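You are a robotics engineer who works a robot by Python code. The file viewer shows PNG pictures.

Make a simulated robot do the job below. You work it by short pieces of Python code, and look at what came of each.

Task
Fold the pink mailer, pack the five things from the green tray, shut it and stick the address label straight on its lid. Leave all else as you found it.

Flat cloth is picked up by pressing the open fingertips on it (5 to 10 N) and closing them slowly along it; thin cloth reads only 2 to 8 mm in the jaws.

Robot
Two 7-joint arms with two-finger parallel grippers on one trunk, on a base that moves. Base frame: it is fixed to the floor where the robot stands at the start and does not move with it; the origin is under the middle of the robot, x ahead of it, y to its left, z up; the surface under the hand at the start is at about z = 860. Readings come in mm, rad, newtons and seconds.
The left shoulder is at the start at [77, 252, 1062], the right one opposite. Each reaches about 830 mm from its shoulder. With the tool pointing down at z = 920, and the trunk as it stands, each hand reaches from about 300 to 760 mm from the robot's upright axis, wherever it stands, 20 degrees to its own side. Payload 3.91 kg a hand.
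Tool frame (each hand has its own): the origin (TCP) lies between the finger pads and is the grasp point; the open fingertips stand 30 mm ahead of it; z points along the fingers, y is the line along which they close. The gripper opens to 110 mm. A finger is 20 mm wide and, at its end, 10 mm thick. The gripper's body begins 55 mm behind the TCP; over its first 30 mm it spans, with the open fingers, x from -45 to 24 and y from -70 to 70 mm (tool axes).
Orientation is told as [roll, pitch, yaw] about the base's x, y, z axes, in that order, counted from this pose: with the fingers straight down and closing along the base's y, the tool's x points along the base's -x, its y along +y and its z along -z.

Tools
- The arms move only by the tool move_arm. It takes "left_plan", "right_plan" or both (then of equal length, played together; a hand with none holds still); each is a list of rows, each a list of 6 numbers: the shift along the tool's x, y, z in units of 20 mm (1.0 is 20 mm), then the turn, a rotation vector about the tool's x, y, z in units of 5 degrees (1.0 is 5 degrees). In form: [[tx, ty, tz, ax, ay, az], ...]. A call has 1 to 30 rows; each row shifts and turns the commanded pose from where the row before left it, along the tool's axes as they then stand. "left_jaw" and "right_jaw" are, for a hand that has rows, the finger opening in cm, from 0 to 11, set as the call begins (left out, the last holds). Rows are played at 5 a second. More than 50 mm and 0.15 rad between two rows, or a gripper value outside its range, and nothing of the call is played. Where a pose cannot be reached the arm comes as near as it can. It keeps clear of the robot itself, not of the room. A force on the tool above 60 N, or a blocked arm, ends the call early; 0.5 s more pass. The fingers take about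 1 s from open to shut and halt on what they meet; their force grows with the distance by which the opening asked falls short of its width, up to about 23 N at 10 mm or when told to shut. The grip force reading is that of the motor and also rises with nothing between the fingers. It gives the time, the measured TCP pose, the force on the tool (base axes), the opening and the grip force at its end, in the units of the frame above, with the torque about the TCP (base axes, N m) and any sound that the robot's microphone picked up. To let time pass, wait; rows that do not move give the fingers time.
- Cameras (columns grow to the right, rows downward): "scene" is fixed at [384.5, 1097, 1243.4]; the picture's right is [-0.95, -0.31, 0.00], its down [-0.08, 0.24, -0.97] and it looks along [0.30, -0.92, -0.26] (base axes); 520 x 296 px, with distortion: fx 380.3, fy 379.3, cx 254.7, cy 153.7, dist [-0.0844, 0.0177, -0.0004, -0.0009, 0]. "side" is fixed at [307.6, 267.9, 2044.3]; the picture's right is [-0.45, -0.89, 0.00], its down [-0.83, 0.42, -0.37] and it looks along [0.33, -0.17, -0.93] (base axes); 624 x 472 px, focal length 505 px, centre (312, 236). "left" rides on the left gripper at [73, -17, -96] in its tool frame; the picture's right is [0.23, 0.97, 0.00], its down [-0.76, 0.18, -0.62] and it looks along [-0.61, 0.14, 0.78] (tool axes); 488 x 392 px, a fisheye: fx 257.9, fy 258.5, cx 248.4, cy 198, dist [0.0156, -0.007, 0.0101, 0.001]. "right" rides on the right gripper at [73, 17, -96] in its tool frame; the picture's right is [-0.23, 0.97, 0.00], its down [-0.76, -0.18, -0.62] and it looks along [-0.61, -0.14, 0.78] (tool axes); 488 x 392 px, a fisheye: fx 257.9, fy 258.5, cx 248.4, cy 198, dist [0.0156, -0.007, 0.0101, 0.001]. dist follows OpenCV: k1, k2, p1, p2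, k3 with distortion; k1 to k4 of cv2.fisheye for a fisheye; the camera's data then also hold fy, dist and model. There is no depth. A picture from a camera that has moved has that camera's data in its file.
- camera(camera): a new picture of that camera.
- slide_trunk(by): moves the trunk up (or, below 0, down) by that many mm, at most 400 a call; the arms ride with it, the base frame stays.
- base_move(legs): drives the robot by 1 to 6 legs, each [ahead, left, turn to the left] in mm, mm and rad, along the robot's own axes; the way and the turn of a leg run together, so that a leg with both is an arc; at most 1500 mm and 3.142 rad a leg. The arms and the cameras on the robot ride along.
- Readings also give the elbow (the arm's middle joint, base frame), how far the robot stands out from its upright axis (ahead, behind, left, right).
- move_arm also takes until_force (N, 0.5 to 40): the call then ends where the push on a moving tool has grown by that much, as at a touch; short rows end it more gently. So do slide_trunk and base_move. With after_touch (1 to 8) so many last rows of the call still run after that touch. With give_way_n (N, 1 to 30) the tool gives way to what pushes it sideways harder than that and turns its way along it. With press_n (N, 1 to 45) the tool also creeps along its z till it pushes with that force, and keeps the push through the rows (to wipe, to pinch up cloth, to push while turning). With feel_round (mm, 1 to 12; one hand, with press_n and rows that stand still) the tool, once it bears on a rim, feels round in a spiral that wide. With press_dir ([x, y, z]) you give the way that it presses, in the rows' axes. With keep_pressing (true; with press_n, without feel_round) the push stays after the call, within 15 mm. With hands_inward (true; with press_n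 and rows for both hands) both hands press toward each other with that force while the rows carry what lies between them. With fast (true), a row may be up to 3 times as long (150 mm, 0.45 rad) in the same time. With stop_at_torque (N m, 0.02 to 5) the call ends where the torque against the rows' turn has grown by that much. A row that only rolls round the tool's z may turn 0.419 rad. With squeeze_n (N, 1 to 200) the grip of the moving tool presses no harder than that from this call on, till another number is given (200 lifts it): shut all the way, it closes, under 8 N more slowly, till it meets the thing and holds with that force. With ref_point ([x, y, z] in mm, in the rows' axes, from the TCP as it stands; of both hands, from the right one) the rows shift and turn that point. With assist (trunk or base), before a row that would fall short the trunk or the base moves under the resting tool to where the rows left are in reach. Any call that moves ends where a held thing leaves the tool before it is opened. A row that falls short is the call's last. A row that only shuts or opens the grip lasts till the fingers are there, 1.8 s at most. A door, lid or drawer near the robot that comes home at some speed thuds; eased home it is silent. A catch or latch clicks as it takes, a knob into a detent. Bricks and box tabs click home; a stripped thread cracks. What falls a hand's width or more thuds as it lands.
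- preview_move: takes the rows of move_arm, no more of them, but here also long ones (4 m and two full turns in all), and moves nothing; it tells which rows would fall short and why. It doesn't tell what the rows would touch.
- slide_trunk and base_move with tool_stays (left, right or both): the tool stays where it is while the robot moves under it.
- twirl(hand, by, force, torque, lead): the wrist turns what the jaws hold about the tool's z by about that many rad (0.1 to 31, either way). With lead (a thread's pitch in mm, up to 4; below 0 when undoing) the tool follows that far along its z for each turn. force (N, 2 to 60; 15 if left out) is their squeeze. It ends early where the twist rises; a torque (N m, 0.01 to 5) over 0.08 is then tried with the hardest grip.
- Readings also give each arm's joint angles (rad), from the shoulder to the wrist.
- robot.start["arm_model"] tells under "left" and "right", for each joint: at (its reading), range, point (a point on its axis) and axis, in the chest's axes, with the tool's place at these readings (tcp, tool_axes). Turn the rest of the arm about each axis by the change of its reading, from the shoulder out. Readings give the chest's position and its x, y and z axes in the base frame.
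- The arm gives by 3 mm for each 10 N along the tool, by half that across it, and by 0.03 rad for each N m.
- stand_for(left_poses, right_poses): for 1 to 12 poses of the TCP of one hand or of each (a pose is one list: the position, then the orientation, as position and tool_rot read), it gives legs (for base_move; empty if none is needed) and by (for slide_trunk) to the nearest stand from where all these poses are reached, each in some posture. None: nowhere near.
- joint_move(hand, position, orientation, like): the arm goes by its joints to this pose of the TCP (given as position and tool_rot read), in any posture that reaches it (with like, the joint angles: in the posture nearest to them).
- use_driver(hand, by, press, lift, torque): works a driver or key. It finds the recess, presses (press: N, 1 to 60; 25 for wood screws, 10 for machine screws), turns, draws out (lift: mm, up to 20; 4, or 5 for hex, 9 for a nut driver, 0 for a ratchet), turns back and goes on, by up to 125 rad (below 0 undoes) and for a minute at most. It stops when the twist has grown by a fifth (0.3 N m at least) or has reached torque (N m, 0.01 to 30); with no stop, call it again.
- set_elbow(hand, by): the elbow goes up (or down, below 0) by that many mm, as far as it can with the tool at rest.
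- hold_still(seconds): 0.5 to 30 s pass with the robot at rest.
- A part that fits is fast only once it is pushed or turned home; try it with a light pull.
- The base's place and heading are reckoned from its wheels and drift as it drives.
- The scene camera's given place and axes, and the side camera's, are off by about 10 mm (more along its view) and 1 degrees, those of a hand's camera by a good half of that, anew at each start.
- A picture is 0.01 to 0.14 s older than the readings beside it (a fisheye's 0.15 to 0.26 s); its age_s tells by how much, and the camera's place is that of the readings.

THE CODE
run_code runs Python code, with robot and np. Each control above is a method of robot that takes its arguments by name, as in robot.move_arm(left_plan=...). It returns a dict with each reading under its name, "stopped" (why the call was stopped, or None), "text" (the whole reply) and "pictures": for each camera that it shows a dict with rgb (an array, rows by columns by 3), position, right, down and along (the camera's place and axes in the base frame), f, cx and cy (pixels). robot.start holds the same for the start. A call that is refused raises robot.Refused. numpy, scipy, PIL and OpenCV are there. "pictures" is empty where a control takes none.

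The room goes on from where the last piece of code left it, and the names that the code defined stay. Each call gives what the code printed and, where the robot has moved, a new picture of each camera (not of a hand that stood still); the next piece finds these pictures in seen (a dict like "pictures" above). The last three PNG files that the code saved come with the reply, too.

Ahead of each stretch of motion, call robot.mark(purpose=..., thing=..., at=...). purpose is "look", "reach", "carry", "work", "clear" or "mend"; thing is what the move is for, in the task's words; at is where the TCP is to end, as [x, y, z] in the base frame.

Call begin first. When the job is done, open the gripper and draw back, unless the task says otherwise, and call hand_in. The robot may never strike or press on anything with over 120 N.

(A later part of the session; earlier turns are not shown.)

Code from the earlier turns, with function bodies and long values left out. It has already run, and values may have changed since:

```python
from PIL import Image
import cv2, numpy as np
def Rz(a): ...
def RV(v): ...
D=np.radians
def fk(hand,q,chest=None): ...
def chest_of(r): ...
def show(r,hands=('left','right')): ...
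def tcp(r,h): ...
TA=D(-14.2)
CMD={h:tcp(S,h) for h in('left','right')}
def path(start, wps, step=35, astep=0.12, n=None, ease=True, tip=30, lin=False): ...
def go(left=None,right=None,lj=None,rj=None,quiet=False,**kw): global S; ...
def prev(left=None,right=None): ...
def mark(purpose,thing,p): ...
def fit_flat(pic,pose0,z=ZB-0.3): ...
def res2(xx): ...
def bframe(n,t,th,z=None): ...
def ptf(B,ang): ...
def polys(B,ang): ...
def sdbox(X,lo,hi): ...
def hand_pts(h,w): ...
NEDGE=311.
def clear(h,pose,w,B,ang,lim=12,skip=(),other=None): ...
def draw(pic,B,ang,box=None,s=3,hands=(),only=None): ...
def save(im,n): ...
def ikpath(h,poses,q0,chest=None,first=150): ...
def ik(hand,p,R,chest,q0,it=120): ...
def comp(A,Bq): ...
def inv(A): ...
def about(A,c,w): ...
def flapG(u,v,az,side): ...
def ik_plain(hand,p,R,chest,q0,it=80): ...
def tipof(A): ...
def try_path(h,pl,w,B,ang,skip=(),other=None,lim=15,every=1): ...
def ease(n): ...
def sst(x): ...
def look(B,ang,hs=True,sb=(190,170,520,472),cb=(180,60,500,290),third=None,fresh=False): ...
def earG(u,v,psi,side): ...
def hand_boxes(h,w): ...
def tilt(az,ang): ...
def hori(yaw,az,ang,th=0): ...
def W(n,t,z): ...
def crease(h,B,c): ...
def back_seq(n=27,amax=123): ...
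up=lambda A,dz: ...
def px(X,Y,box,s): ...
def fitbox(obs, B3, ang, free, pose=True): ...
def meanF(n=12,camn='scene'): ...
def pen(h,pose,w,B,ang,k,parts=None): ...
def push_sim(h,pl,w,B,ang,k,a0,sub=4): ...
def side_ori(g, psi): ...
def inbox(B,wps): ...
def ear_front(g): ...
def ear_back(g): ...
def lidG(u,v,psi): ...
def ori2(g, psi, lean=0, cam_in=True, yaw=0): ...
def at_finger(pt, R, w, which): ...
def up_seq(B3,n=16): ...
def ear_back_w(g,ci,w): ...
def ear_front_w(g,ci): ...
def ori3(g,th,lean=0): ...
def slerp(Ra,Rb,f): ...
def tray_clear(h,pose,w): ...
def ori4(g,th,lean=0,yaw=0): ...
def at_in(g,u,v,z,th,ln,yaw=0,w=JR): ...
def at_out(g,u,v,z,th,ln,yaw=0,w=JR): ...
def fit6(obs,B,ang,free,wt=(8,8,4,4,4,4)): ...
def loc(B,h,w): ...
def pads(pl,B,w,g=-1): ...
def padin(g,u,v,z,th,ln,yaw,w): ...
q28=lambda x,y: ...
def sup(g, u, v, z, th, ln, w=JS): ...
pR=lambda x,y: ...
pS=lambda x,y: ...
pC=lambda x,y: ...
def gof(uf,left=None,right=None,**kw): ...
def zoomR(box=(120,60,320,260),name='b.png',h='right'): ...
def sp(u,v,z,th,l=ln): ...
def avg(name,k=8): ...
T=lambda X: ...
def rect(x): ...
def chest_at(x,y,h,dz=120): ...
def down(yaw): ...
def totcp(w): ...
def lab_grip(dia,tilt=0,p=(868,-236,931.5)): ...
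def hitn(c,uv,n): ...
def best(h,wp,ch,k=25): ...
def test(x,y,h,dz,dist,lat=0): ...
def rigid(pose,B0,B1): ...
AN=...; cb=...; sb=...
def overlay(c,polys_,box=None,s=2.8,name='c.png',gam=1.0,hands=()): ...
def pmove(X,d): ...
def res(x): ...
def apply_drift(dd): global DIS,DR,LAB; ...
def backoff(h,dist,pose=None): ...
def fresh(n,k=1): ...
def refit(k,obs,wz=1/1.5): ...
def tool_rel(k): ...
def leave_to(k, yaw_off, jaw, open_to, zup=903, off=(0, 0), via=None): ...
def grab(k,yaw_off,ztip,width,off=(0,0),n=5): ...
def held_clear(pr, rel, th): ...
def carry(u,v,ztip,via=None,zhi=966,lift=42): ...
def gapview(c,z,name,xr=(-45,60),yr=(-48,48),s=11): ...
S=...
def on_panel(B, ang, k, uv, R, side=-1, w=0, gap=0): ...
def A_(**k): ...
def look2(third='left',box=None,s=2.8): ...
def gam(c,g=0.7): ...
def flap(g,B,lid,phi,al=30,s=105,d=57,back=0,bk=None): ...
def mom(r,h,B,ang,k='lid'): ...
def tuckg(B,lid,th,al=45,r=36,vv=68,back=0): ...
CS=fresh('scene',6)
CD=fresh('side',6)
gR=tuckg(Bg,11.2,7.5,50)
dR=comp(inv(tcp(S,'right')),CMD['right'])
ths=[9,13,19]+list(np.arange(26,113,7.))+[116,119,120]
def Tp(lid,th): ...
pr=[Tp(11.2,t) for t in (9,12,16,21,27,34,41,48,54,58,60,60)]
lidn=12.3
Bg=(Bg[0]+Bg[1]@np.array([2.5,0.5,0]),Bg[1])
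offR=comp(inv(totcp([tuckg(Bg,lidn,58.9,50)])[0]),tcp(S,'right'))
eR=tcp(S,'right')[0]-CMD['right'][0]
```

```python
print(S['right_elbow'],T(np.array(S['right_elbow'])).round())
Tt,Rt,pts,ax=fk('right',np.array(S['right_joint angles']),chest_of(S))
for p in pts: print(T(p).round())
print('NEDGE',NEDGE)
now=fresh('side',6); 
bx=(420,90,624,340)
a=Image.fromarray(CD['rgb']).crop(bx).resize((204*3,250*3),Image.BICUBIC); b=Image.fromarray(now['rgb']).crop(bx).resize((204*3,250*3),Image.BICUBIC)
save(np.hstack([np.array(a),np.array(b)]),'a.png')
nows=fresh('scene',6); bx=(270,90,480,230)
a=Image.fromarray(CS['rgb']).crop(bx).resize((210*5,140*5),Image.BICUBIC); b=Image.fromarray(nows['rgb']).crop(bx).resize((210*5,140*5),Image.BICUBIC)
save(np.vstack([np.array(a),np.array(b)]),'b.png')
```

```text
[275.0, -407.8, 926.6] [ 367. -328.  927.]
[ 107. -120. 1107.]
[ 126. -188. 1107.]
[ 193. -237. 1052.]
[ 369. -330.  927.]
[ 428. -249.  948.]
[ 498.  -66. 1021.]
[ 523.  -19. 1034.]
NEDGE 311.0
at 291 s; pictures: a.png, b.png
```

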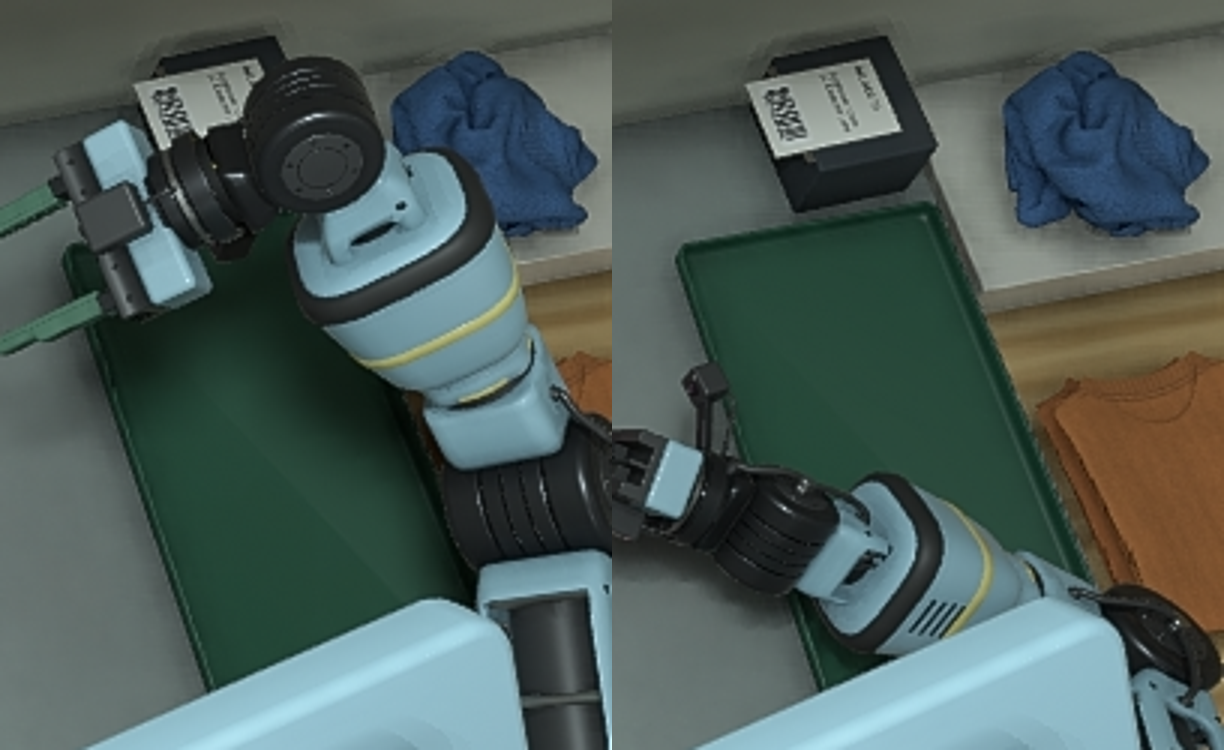

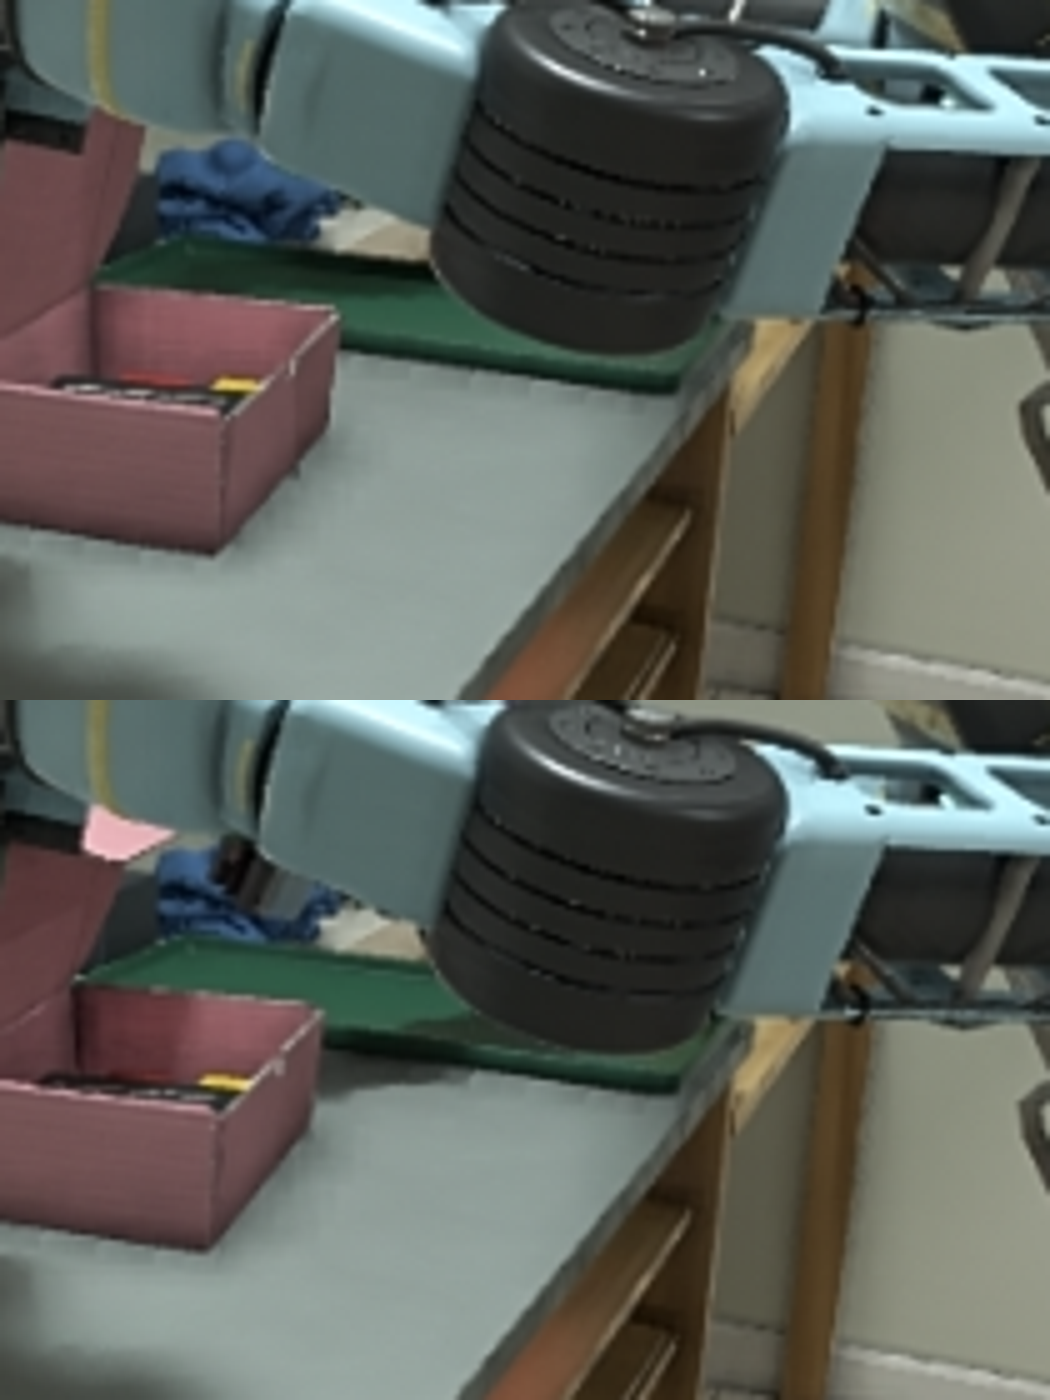

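```python
g_=totcp([tuckg(Bg,lidn,58.9,50)])[0]; p_,R_=ptf(Bg,A_(lid=lidn,tuck=58.9))['tuck']; hand0=comp(g_,offR)
cT=hand0[1].T@(p_+R_@np.array([311.5,0,0])-hand0[0]); aT=hand0[1].T@R_[:,1]
def rollT(P,dth):
    p,R=P; c=p+R@cT; Q=RV(-(R@aT)*D(dth)); return (c+Q@(p-c),Q@R)
print((Tp(lidn,70)[0]-rollT(Tp(lidn,100),-30)[0]).round(1))
pr=[rollT(CMD['right'],-d) for d in (2,6,12,19,26,31,34,34,34)]
for o in ikpath('right',pr,S['right_joint angles'],first=5)[::2]: print(o[0].round(1),o[3].round())
mark('work','tuck flap of the pink mailer',pr[-1][0])
go(right=pr,left=[CMD['left']],lj=0,squeeze_n=200); AN['tuck']=70
print(mom(S,'right',Bg,AN,'tuck'),mom(S,'left',Bg,AN),S['right_elbow'])
look2('right')
```

```text
[0. 0. 0.]
[ 1.3  0.7 -0.8  2.   0.2 -0.2 -1. ] [ 280. -413.  934.]
[ 1.4  0.8 -0.9  2.   0.3 -0.3 -0.9] [ 289. -425.  961.]
[ 1.6  0.8 -1.   2.1  0.6 -0.5 -0.8] [ 303. -433. 1000.]
[ 1.6  0.8 -1.   2.1  0.8 -0.6 -0.8] [ 310. -434. 1018.]
[ 1.6  0.8 -1.   2.1  0.8 -0.6 -0.8] [ 310. -433. 1015.]
left off plan [-0.5 -1.8  1. ] 0.72
right off plan [-1.4 -0.4  0.2] 0.88
t 293.2 stopped None
  left [ 652.9  214.2 1064.2] [-13.5  31.5  94.3] F [-2.7, -1.7, -0.6] T [0.19, -0.13, -0.25] w 2.3 g 23.4 q [ 2.12  0.61 -1.29  1.3  -1.4   1.33 -0.75]
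  right [ 588.1  -49.5 1100.6] [-83.3  -7.9 133.8] F [3.3, 1.2, -0.4] T [0.01, 0.0, -0.22] w 2.3 g 22.9 q [ 1.64  0.82 -0.98  2.07  0.74 -0.6  -0.8 ]
  > left joints allow a turn about the tool's z of: [2.269, -3.84]
  > right joints allow a turn about the tool's z of: [4.712, -4.363]
  > stops so far: 1
(0.019, [3.3, 1.6, -0.2], [0.01, 0.0, -0.22]) (-0.337, [-2.0, -1.3, 0.2], [0.19, -0.13, -0.25]) [309.0, -434.6, 1018.0]
at 293 s; pictures: scene, right, left, side, a.png, b.png, c.png
```

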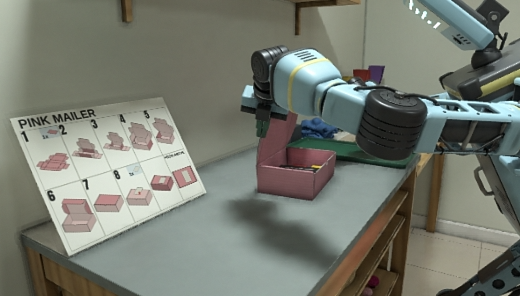

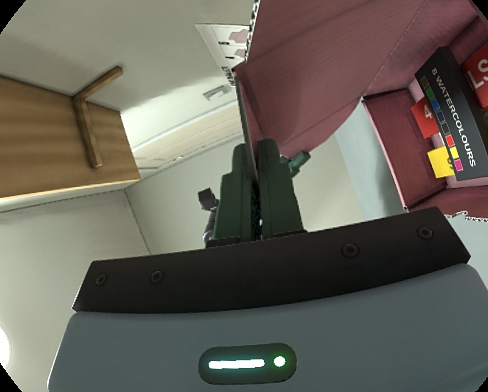

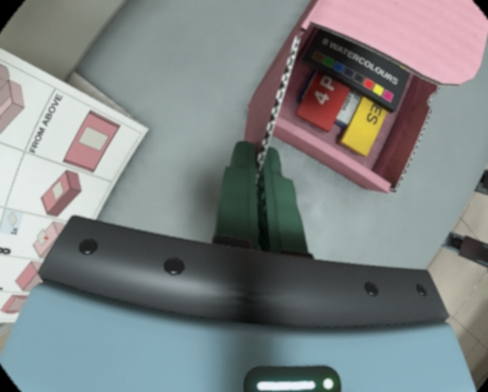

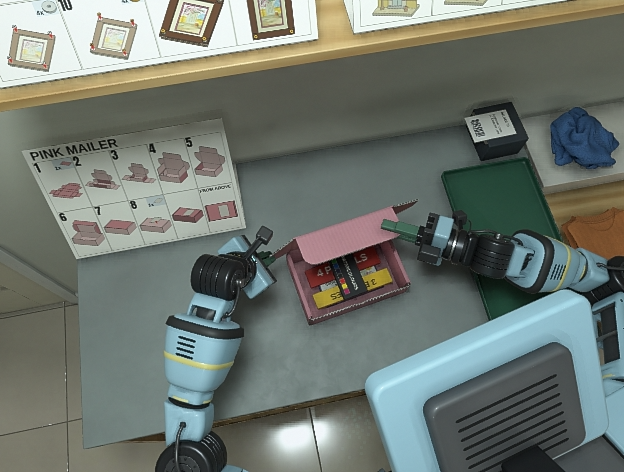

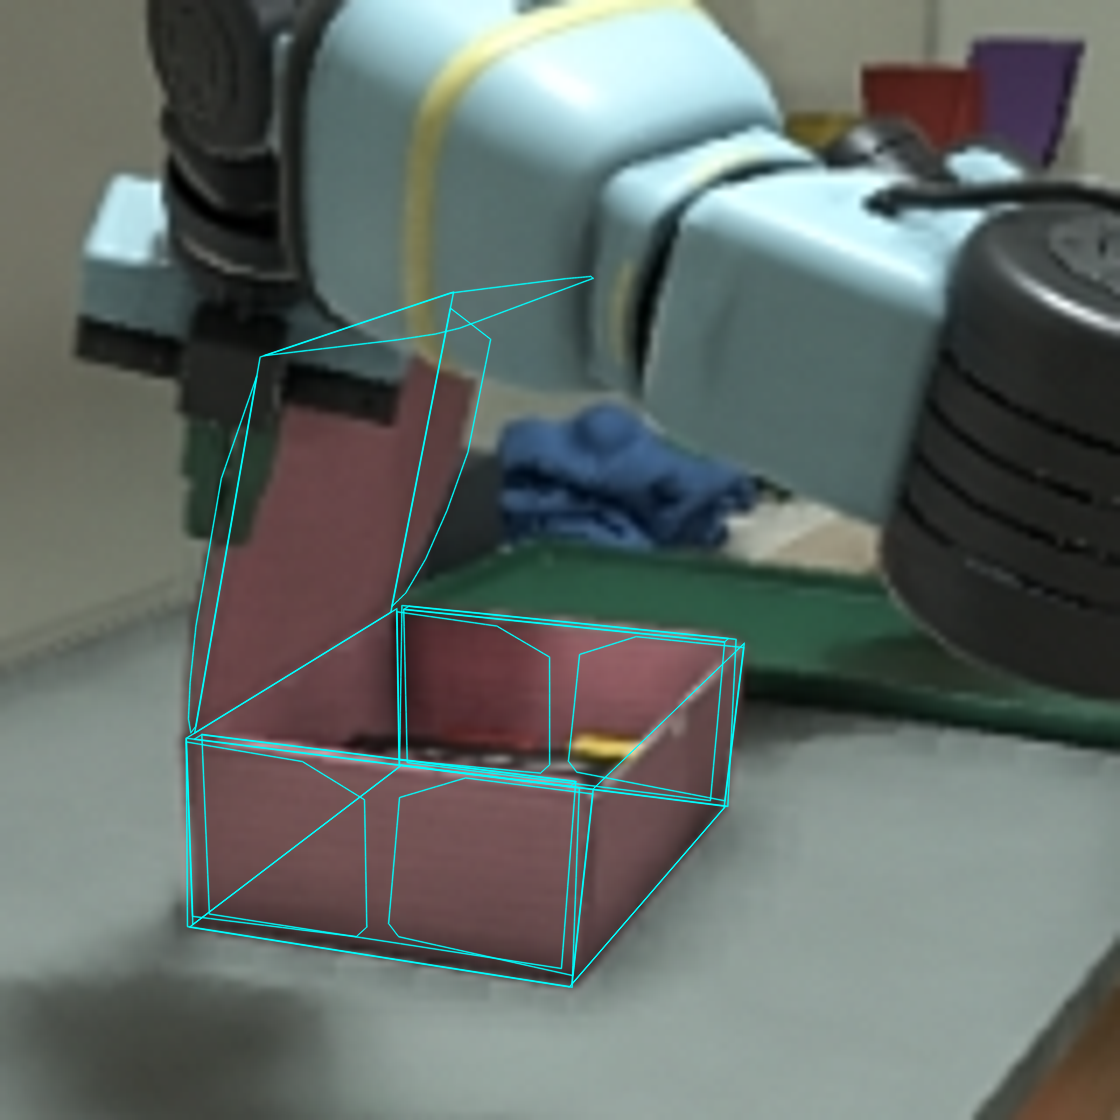

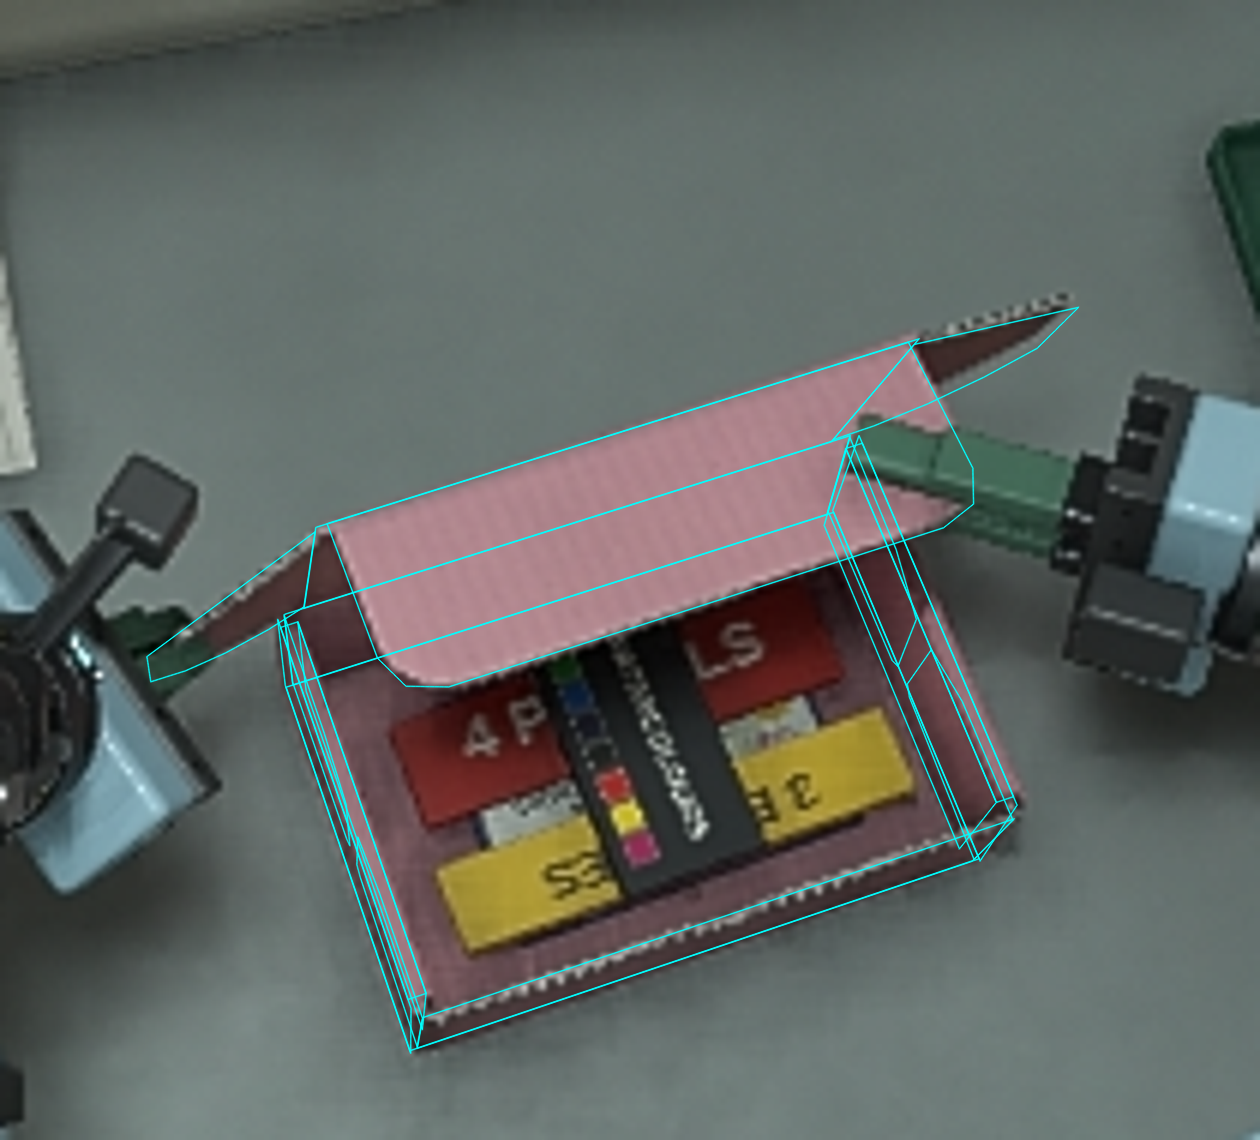

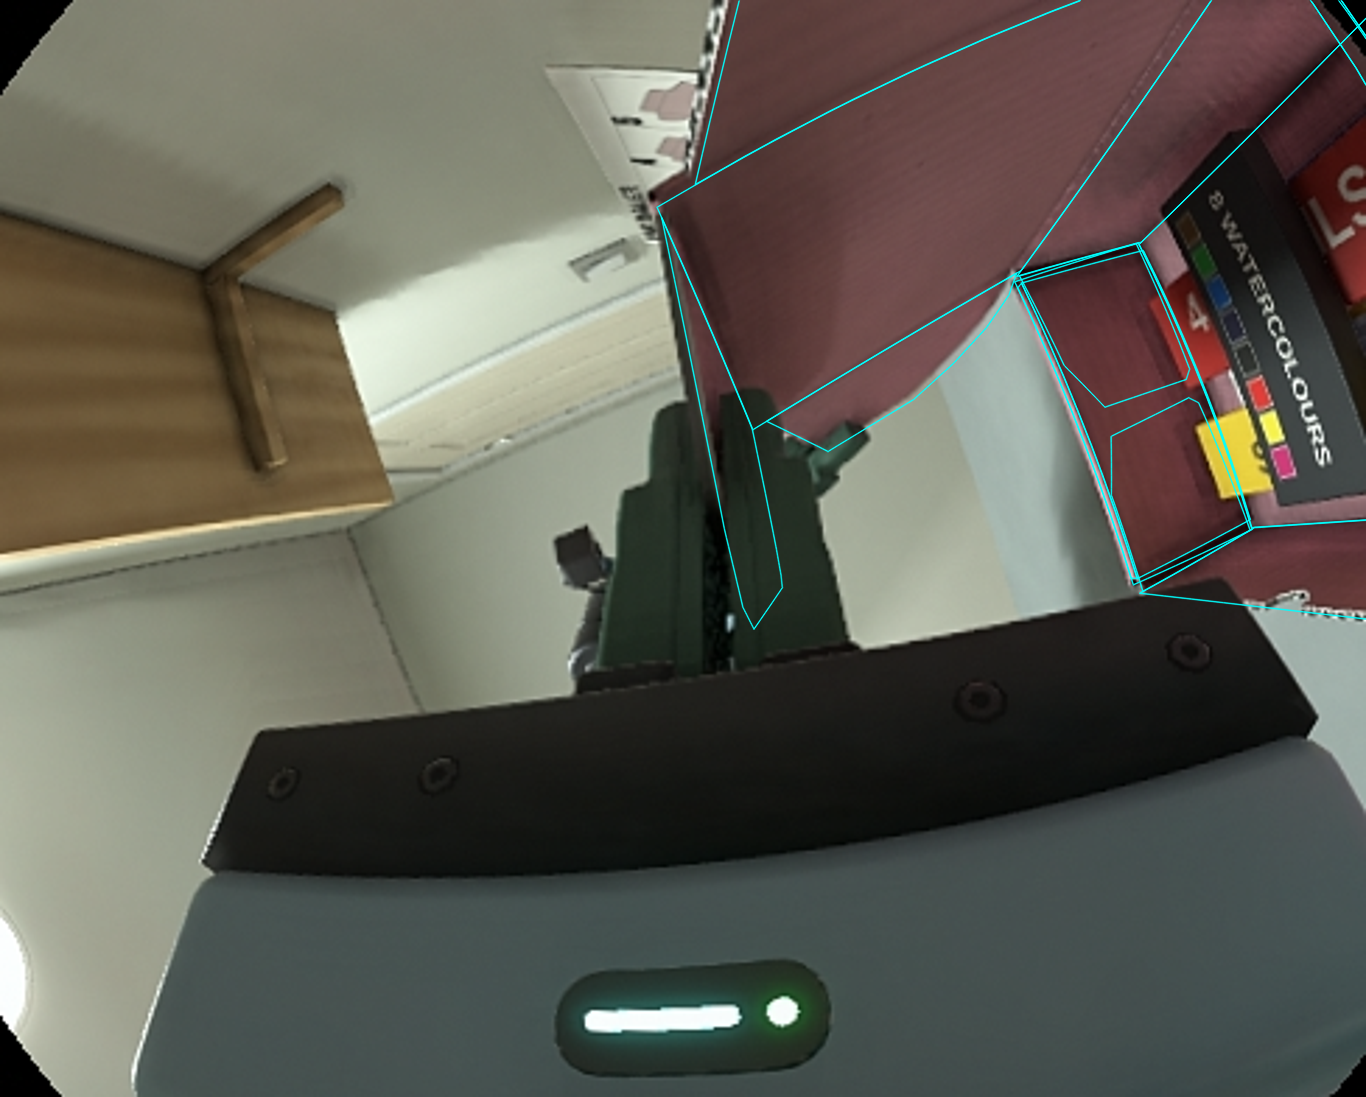

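```python
Bg=(Bg[0]+Bg[1]@np.array([0.5,-1.5,0]),Bg[1]@Rz(D(0.3))); AN.update(lid=12,tuck=69,dustL=16,dustR=0)
def try2(h,pl,w,B,ang,q0=None,skip=(),other=None,lim=18,every=1):
    os_=ikpath(h,pl,S[h+'_joint angles'] if q0 is None else q0,first=10)
    for i,(pz,o) in enumerate(zip(pl,os_)):
        if i%every==0 or i==len(pl)-1:
            a=ang(i) if callable(ang) else ang; ot=other(i) if callable(other) else other
            print(i,T(tipof(pz)[0]).round(0),o[0].round(1),round(o[1],1),round(o[2],2),'el',T(o[3]).round(),clear(h,pz,w,B,a,lim=lim,skip=skip,other=ot)[:3])
    return os_[-1][0]
t0,R_=tipof(CMD['right'])
fr=flap(-1,Bg,12,0); frp=flap(-1,Bg,12,0,back=52)
w1=(t0-R_[:,2]*28,R_); w2=(t0-R_[:,2]*62+Bg[1]@np.array([8,-14,2]),slerp(R_,fr[1],0.1)); 
w3=(frp[0]+Bg[1]@np.array([-28,-2,12]),slerp(R_,fr[1],0.6))
print([loc(w[0]).round() if 0 else (Bg[1].T@(w[0]-Bg[0])).round() for w in (w1,w2,w3,frp,fr)])
pr=path(CMD['right'],[w1,w2,w3,frp,fr],step=18,astep=0.12); print(len(pr))
qe=try2('right',pr,34,Bg,AN,every=2)
seq=[(12,0,16),(8,8,20),(4,20,28),(3,35,40),(3,50,53),(3,65,66),(3,80,80),(4,90,90),(9,94,94),(16,95,95),(24,95,95),(32,95,95),(40,95,95)]
PL=totcp([flap(1,Bg,l,b) for l,a,b in seq]); PR=totcp([flap(-1,Bg,l,a) for l,a,b in seq])
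an_=lambda i:A_(lid=seq[i][0],dustR=seq[i][1],dustL=seq[i][2])
print('R'); try2('right',PR,2.4,Bg,an_,q0=qe,skip=(('dustR','f'),),other=lambda i:('left',PL[i],2.4),every=2)
print('L'); try2('left',PL,2.4,Bg,an_,skip=(('dustL','f'),),every=2)
```

```text
[array([  4., -89., 239.]), array([  -9., -130.,  245.]), array([  27., -194.,  238.]), array([  55., -192.,  226.]), array([  63., -166.,  181.])]
20
0 [ 595.  118. 1097.] [ 1.6  0.8 -1.   2.1  0.8 -0.6 -0.8] 0.0 0.44 el [ 404. -350. 1019.] [(15, 'tuck', 'F-'), (15, 'tuck', 'f-'), (17, 'tuck', 'F+')]
2 [ 583.   93. 1101.] [ 1.6  0.9 -0.9  2.1  0.8 -0.6 -0.8] 0.0 0.37 el [ 391. -373. 1025.] [(16, 'tuck', 'f+'), (16, 'tuck', 'f-')]
4 [ 577.   61. 1106.] [ 1.7  1.  -0.9  2.2  1.  -0.7 -0.8] 0.0 0.33 el [ 376. -399. 1043.] []
6 [ 587.   34. 1105.] [ 1.7  1.  -0.9  2.1  1.3 -0.8 -0.9] 0.0 0.39 el [ 374. -406. 1062.] []
8 [ 605.    9. 1103.] [ 1.8  1.  -0.9  2.   1.5 -1.  -0.9] 0.0 0.52 el [ 381. -400. 1074.] []
10 [ 621.   -3. 1099.] [ 1.9  1.  -0.9  1.8  1.6 -1.2 -0.9] 0.0 0.68 el [ 397. -381. 1088.] []
12 [ 634.   -0. 1096.] [ 2.   0.9 -1.   1.7  1.7 -1.4 -0.8] 0.0 0.66 el [ 416. -353. 1109.] []
14 [ 646.    2. 1090.] [ 2.1  0.8 -1.1  1.4  1.8 -1.5 -0.8] 0.0 0.53 el [ 430. -322. 1133.] []
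16 [ 653.    9. 1077.] [ 2.2  0.7 -1.2  1.3  1.8 -1.5 -0.8] 0.0 0.5 el [ 436. -306. 1140.] []
18 [ 654.   26. 1049.] [ 2.1  0.7 -1.2  1.4  1.8 -1.4 -0.8] 0.0 0.56 el [ 440. -299. 1128.] [(15, 'dustR', 'f+'), (17, 'dustR', 'f-')]
19 [ 654.   30. 1043.] [ 2.1  0.7 -1.2  1.4  1.8 -1.4 -0.8] 0.0 0.57 el [ 440. -297. 1125.] [(16, 'dustR', 'F+'), (16, 'dustR', 'F-'), (16, 'dustR', 'f+')]
R
0 [ 654.   30. 1043.] [ 2.1  0.7 -1.2  1.4  1.8 -1.4 -0.8] 0.0 0.57 el [ 440. -297. 1125.] []
2 [ 649.   33. 1043.] [ 2.1  0.7 -1.2  1.4  1.7 -1.4 -0.4] 0.0 0.6 el [ 438. -303. 1127.] []
4 [ 624.   47. 1043.] [ 2.2  0.7 -1.3  1.7  1.4 -1.4  0.4] 0.0 0.62 el [ 435. -308. 1138.] []
6 [ 608.   71. 1043.] [ 2.3  0.6 -1.5  1.8  1.3 -1.5  1.1] 0.0 0.48 el [ 445. -261. 1169.] [(16, 'tuck', 'body')]
8 [ 595.   83. 1036.] [ 2.3  0.5 -1.6  1.8  1.2 -1.6  1.5] 0.0 0.42 el [ 446. -235. 1188.] [(11, 'tuck', 'body'), (16, 'tuck', 'F+'), (17, 'tuck', 'blk')]
10 [ 572.   81. 1015.] [ 2.3  0.5 -1.7  2.1  0.9 -1.6  1.8] 0.0 0.36 el [ 449. -238. 1173.] [(10, 'tuck', 'body'), (16, 'tuck', 'F+'), (17, 'tuck', 'blk')]
12 [555.  79. 987.] [ 2.2  0.5 -1.8  2.2  0.4 -1.8  2. ] 0.0 0.19 el [ 456. -225. 1129.] [(10, 'tuck', 'body'), (16, 'tuck', 'F+'), (17, 'tuck', 'blk')]
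L
0 [ 592.  356. 1040.] [ 2.1  0.6 -1.3  1.3 -1.4  1.4 -0.8] 0.0 0.65 el [ 231.  534. 1129.] []
2 [ 595.  352. 1043.] [ 2.2  0.6 -1.4  1.2 -1.3  1.4 -0.5] 0.0 0.63 el [ 239.  524. 1144.] []
4 [ 581.  333. 1043.] [ 2.2  0.6 -1.4  1.5 -1.6  1.3  0.1] 0.0 0.71 el [ 225.  538. 1150.] []
6 [ 574.  308. 1043.] [ 2.3  0.5 -1.5  1.6 -1.8  1.4  0.8] 0.0 0.62 el [ 240.  518. 1168.] [(18, 'tuck', 'body')]
8 [ 565.  292. 1036.] [ 2.3  0.5 -1.5  1.8 -2.   1.4  1.2] 0.0 0.58 el [ 246.  508. 1177.] [(11, 'tuck', 'body'), (16, 'tuck', 'F+')]
10 [ 542.  288. 1015.] [ 2.2  0.6 -1.6  2.1 -2.3  1.4  1.5] 0.0 0.46 el [ 233.  529. 1153.] [(10, 'tuck', 'body'), (16, 'tuck', 'F+')]
12 [525. 286. 987.] [ 2.1  0.6 -1.8  2.2 -2.8  1.5  1.8] 0.0 0.04 el [ 230.  536. 1118.] [(10, 'tuck', 'body'), (16, 'tuck', 'F+')]
at 293 s; pictures: none, as the robot has not moved
```

```python
pr=[CMD['right']]*2+path(CMD['right'],[w1,w2,w3,frp],step=20,astep=0.13)
mark('reach','right dust flap of the pink mailer',totcp([fr])[0][0])
go(right=pr,rj=36); show(S,('left',)); print(S['right_elbow'])
CS=fresh('scene',6); CD=fresh('side',6); CR=fresh('right',3); CL=fresh('left',3)
save(draw(CL,Bg,AN,None,2.8),'a.png'); save(draw(CD,Bg,AN,sb,6),'b.png'); save(draw(CR,Bg,AN,None,2.8),'c.png')
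```

```text
right off plan [-1.2  0.2 -0.1] 0.4
t 297.4 stopped None
  right [ 623.5 -170.  1112.4] [-12.  -29.5  89.6] F [0.0, 0.2, 1.0] T [0.02, -0.01, 0.01] w 36.3 g 0.1 q [ 2.11  0.7  -1.09  1.36  1.74 -1.57 -0.79]
  > right joints allow a turn about the tool's z of: [3.84, -2.094]
  > stops so far: 1
t 297.4 stopped None
  left [ 654.   214.3 1063.1] [-13.2  31.3  94.9] F [0.7, 0.7, 0.3] T [0.19, 0.06, -0.1] w 2.1 g 23.6 q [ 2.12  0.61 -1.29  1.3  -1.4   1.33 -0.75]
  > right joints allow a turn about the tool's z of: [3.84, -2.094]
  > stops so far: 1
[350.8, -404.5, 1130.6]
at 297 s; pictures: scene, right, side, a.png, b.png, c.png
```

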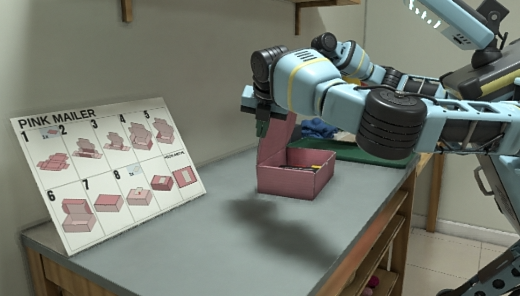

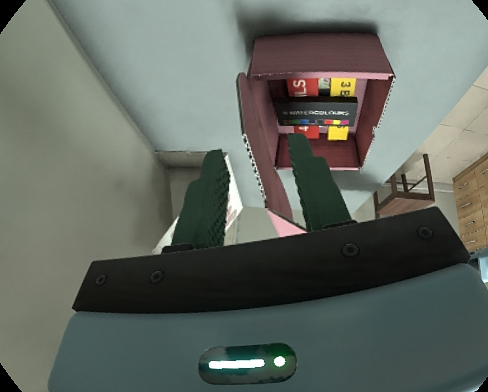

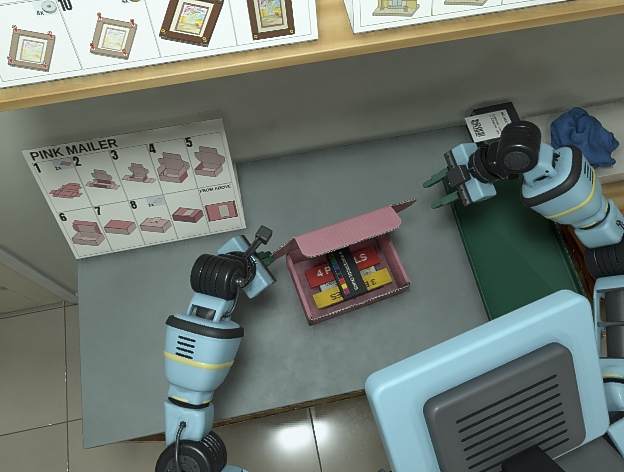

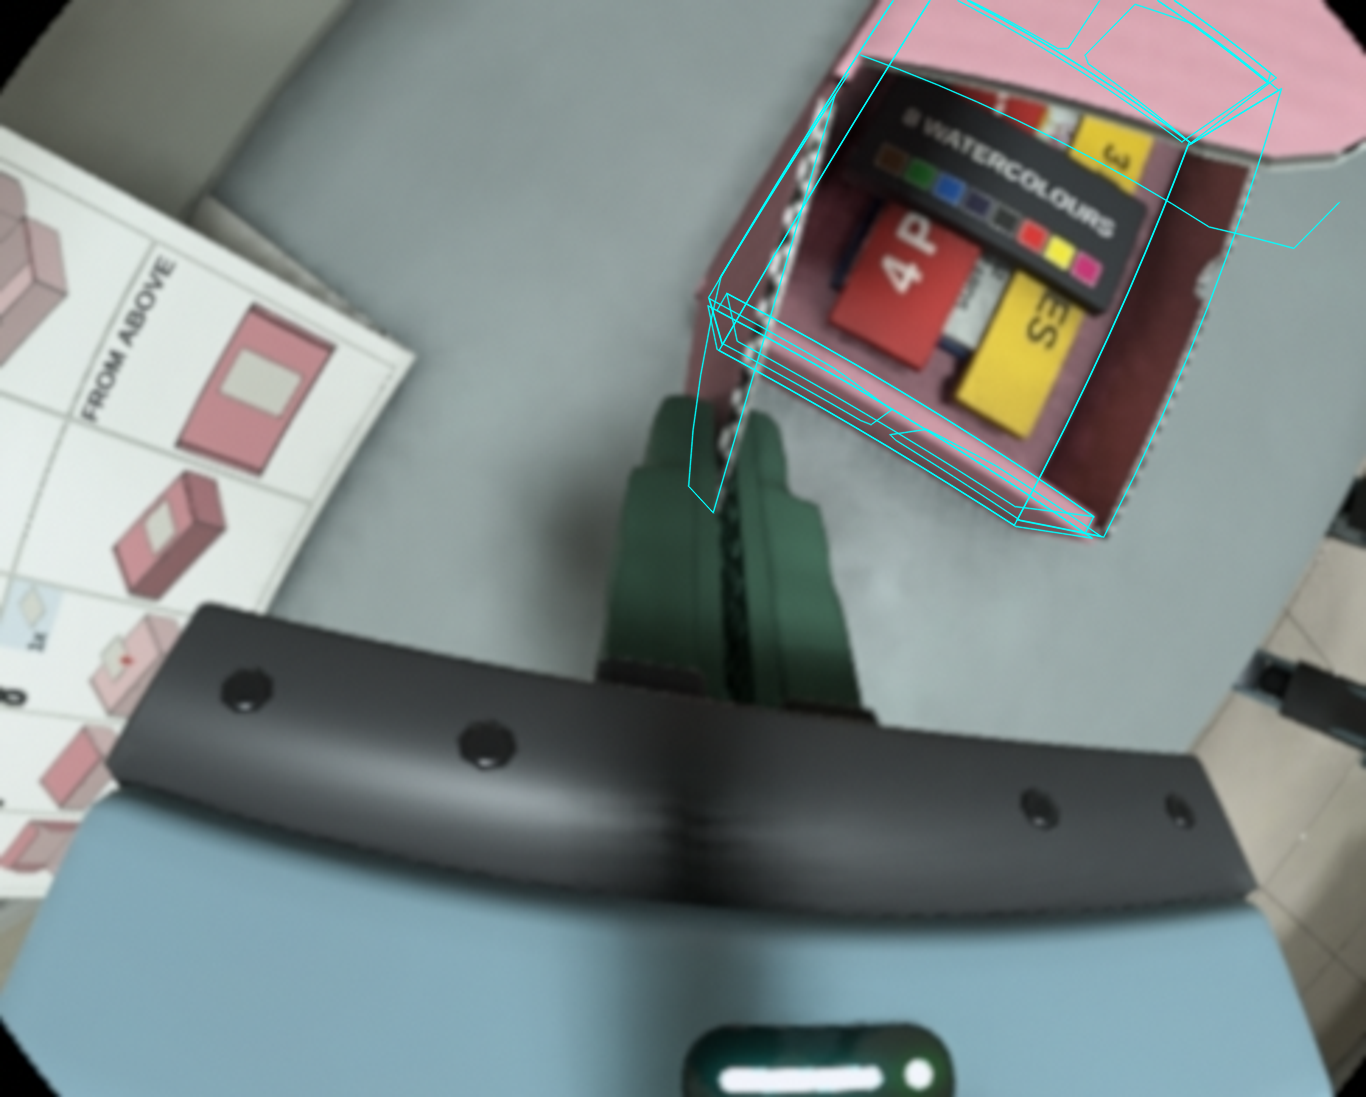

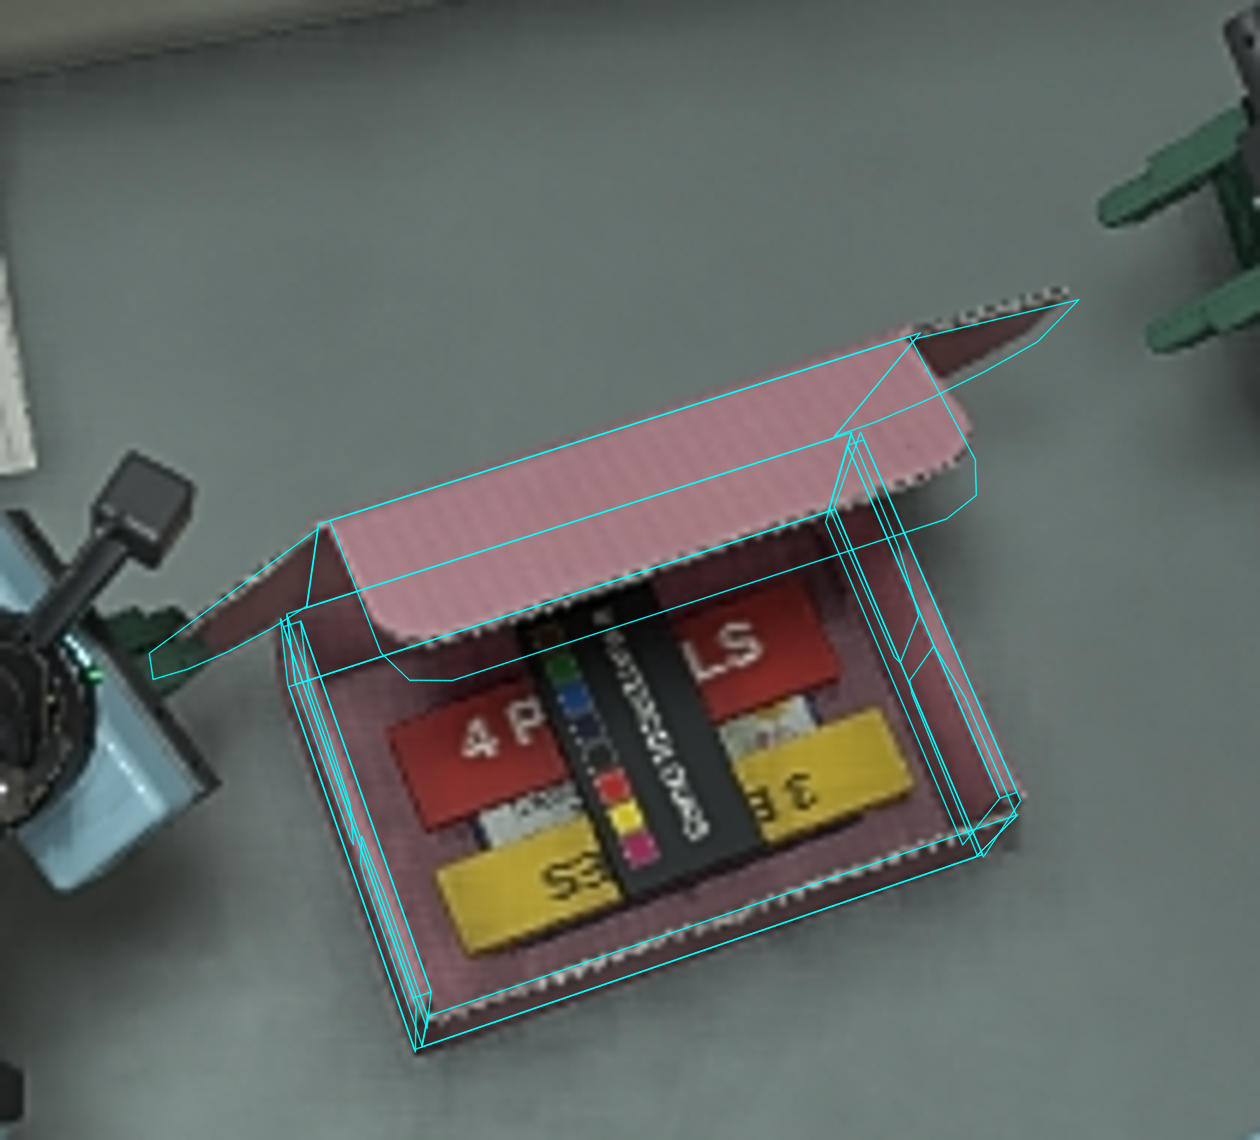

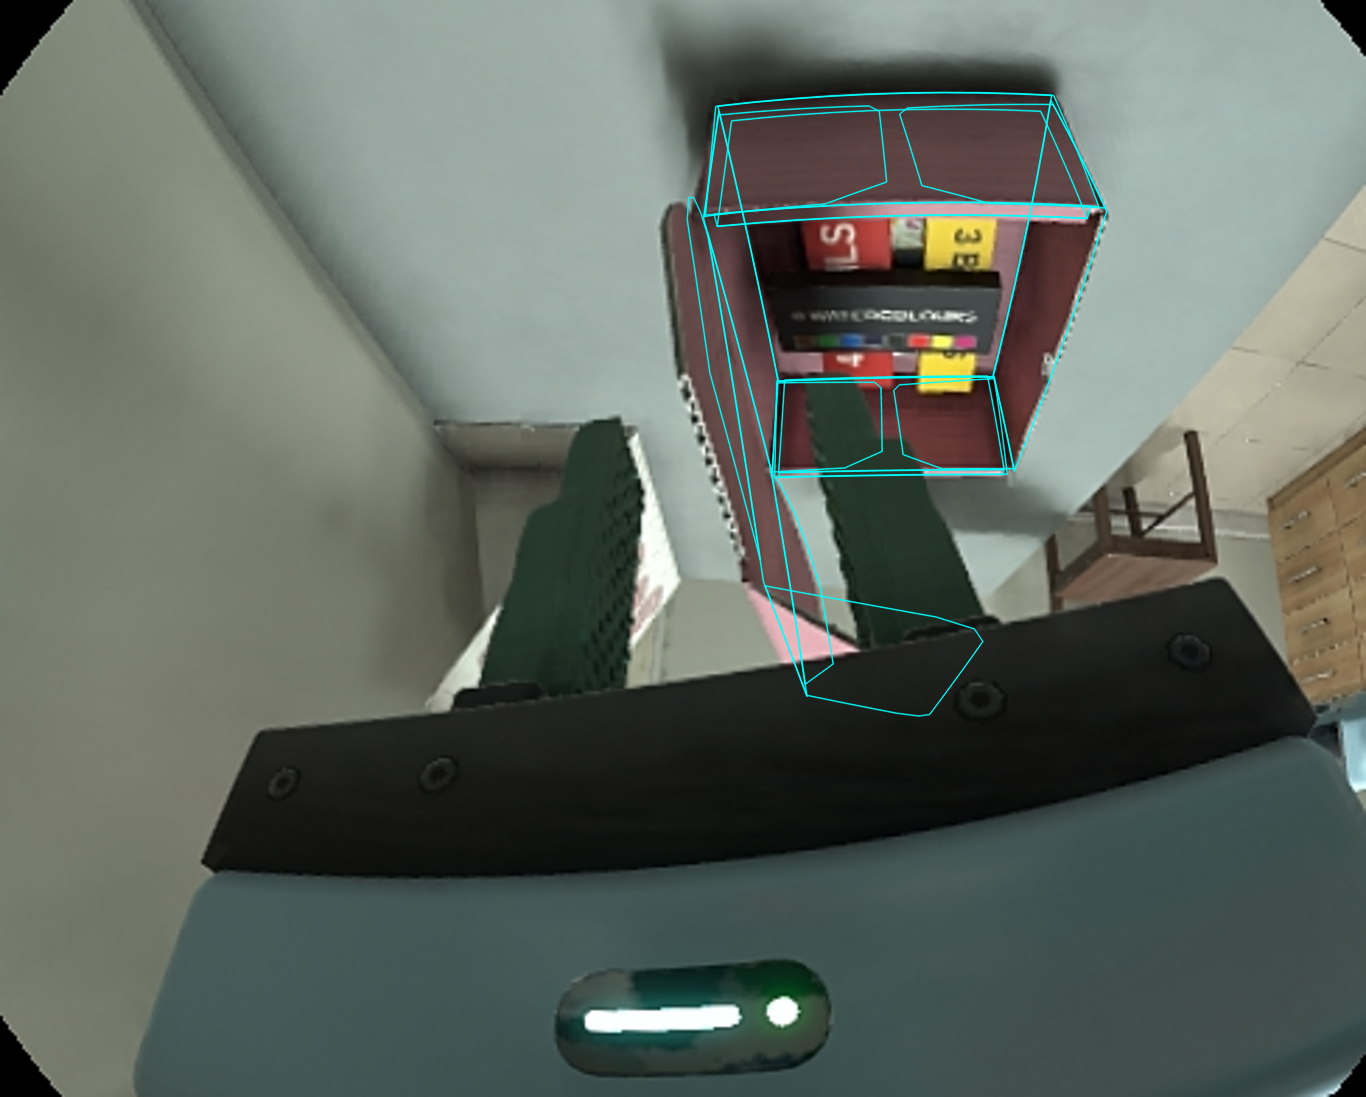

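```python
obs=[(CR,'front',(-157.5,-117.5),q28(1101,213)),(CR,'front',(-157.5,117.5),q28(1012,470)),(CR,'bot',(-80,-122),q28(1053,97)),(CR,'bot',(80,-122),q28(715,105)),(CR,'dustR',(280.5,-178.5),q28(683,378)),(CR,'dustR',(304,-109.5),q28(741,555)),(CR,'tuck',(311.5,-105.5),q28(748,585)),
 (CD,'front',(-157.5,117.5),px(428,1020,sb,6)),(CD,'front',(-157.5,-117.5),px(1018,817,sb,6)),(CD,'bot',(-80,122),px(414,1052,sb,6)),(CD,'tuck',(311.5,-105.5),px(906,328,sb,6)),(CD,'tuck',(311.5,105.5),px(326,522,sb,6)),(CD,'dustR',(280.5,-178.5),px(1072,288,sb,6)),
 (CD,'tuck',(384,87),px(432,644,sb,6)),(CD,'tuck',(384,-87),px(945,470,sb,6)),
 (CL,'front',(-157.5,117.5),q28(1104,536)),(CL,'dustL',(304,109.5),q28(826,100)),(CL,'tuck',(311.5,105.5),q28(860,56)),(CL,'tuck',(366,105.5),q28(1260,162))]
B3=np.r_[T(Bg[0])[:2],np.degrees(np.arctan2(Bg[1][1,0],Bg[1][0,0])-TA)]; print(B3)
b3,an=fitbox(obs,B3,A_(tuck=54,lid=10.5),['front','back','lid','tuck','dustR','dustL'])
Bn=bframe(*b3,z=861.3); print(Bn[0],np.degrees(np.arctan2(Bn[1][1,0],Bn[1][0,0])))
p,R=ptf(Bn,an)['dustL']; tp=tipof(tcp(S,'left')); print((R.T@(tp[0]-p)).round(1),(R.T@tp[1]).round(3)[2])
save(draw(CS,Bn,an,cb,7),'a.png'); save(draw(CD,Bn,an,sb,6),'b.png'); save(draw(CR,Bn,an,None,2.8),'c.png')
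```

```text
[568.  186.1   8.2]
box [567.3 186.2   8.9] {'front': 87.5, 'back': 86.4, 'lid': 13.8, 'tuck': 51.7, 'dustR': -2.4, 'dustL': 16.0} res [0.1, -1.2, 1.0, 0.3, -0.1, -2.0, -0.4, 0.4, 0.3, 0.1, 3.7, 1.9, 3.0, 0.5, 0.3, -0.8, -0.2, -1.7, 0.2, 0.9, -0.4, 0.3, 0.1, -0.2, -0.6, -0.7, 2.1, -1.0, -0.1, -0.2, 0.6, -0.3, 2.0, -0.5, -1.2, 1.0, -6.3, -0.0]
[595.59130853  41.31569375 861.3       ] -5.268128624328251
[260.1 165.7  -1.5] [-0.     1.    -0.029]
at 297 s; pictures: a.png, b.png, c.png
```

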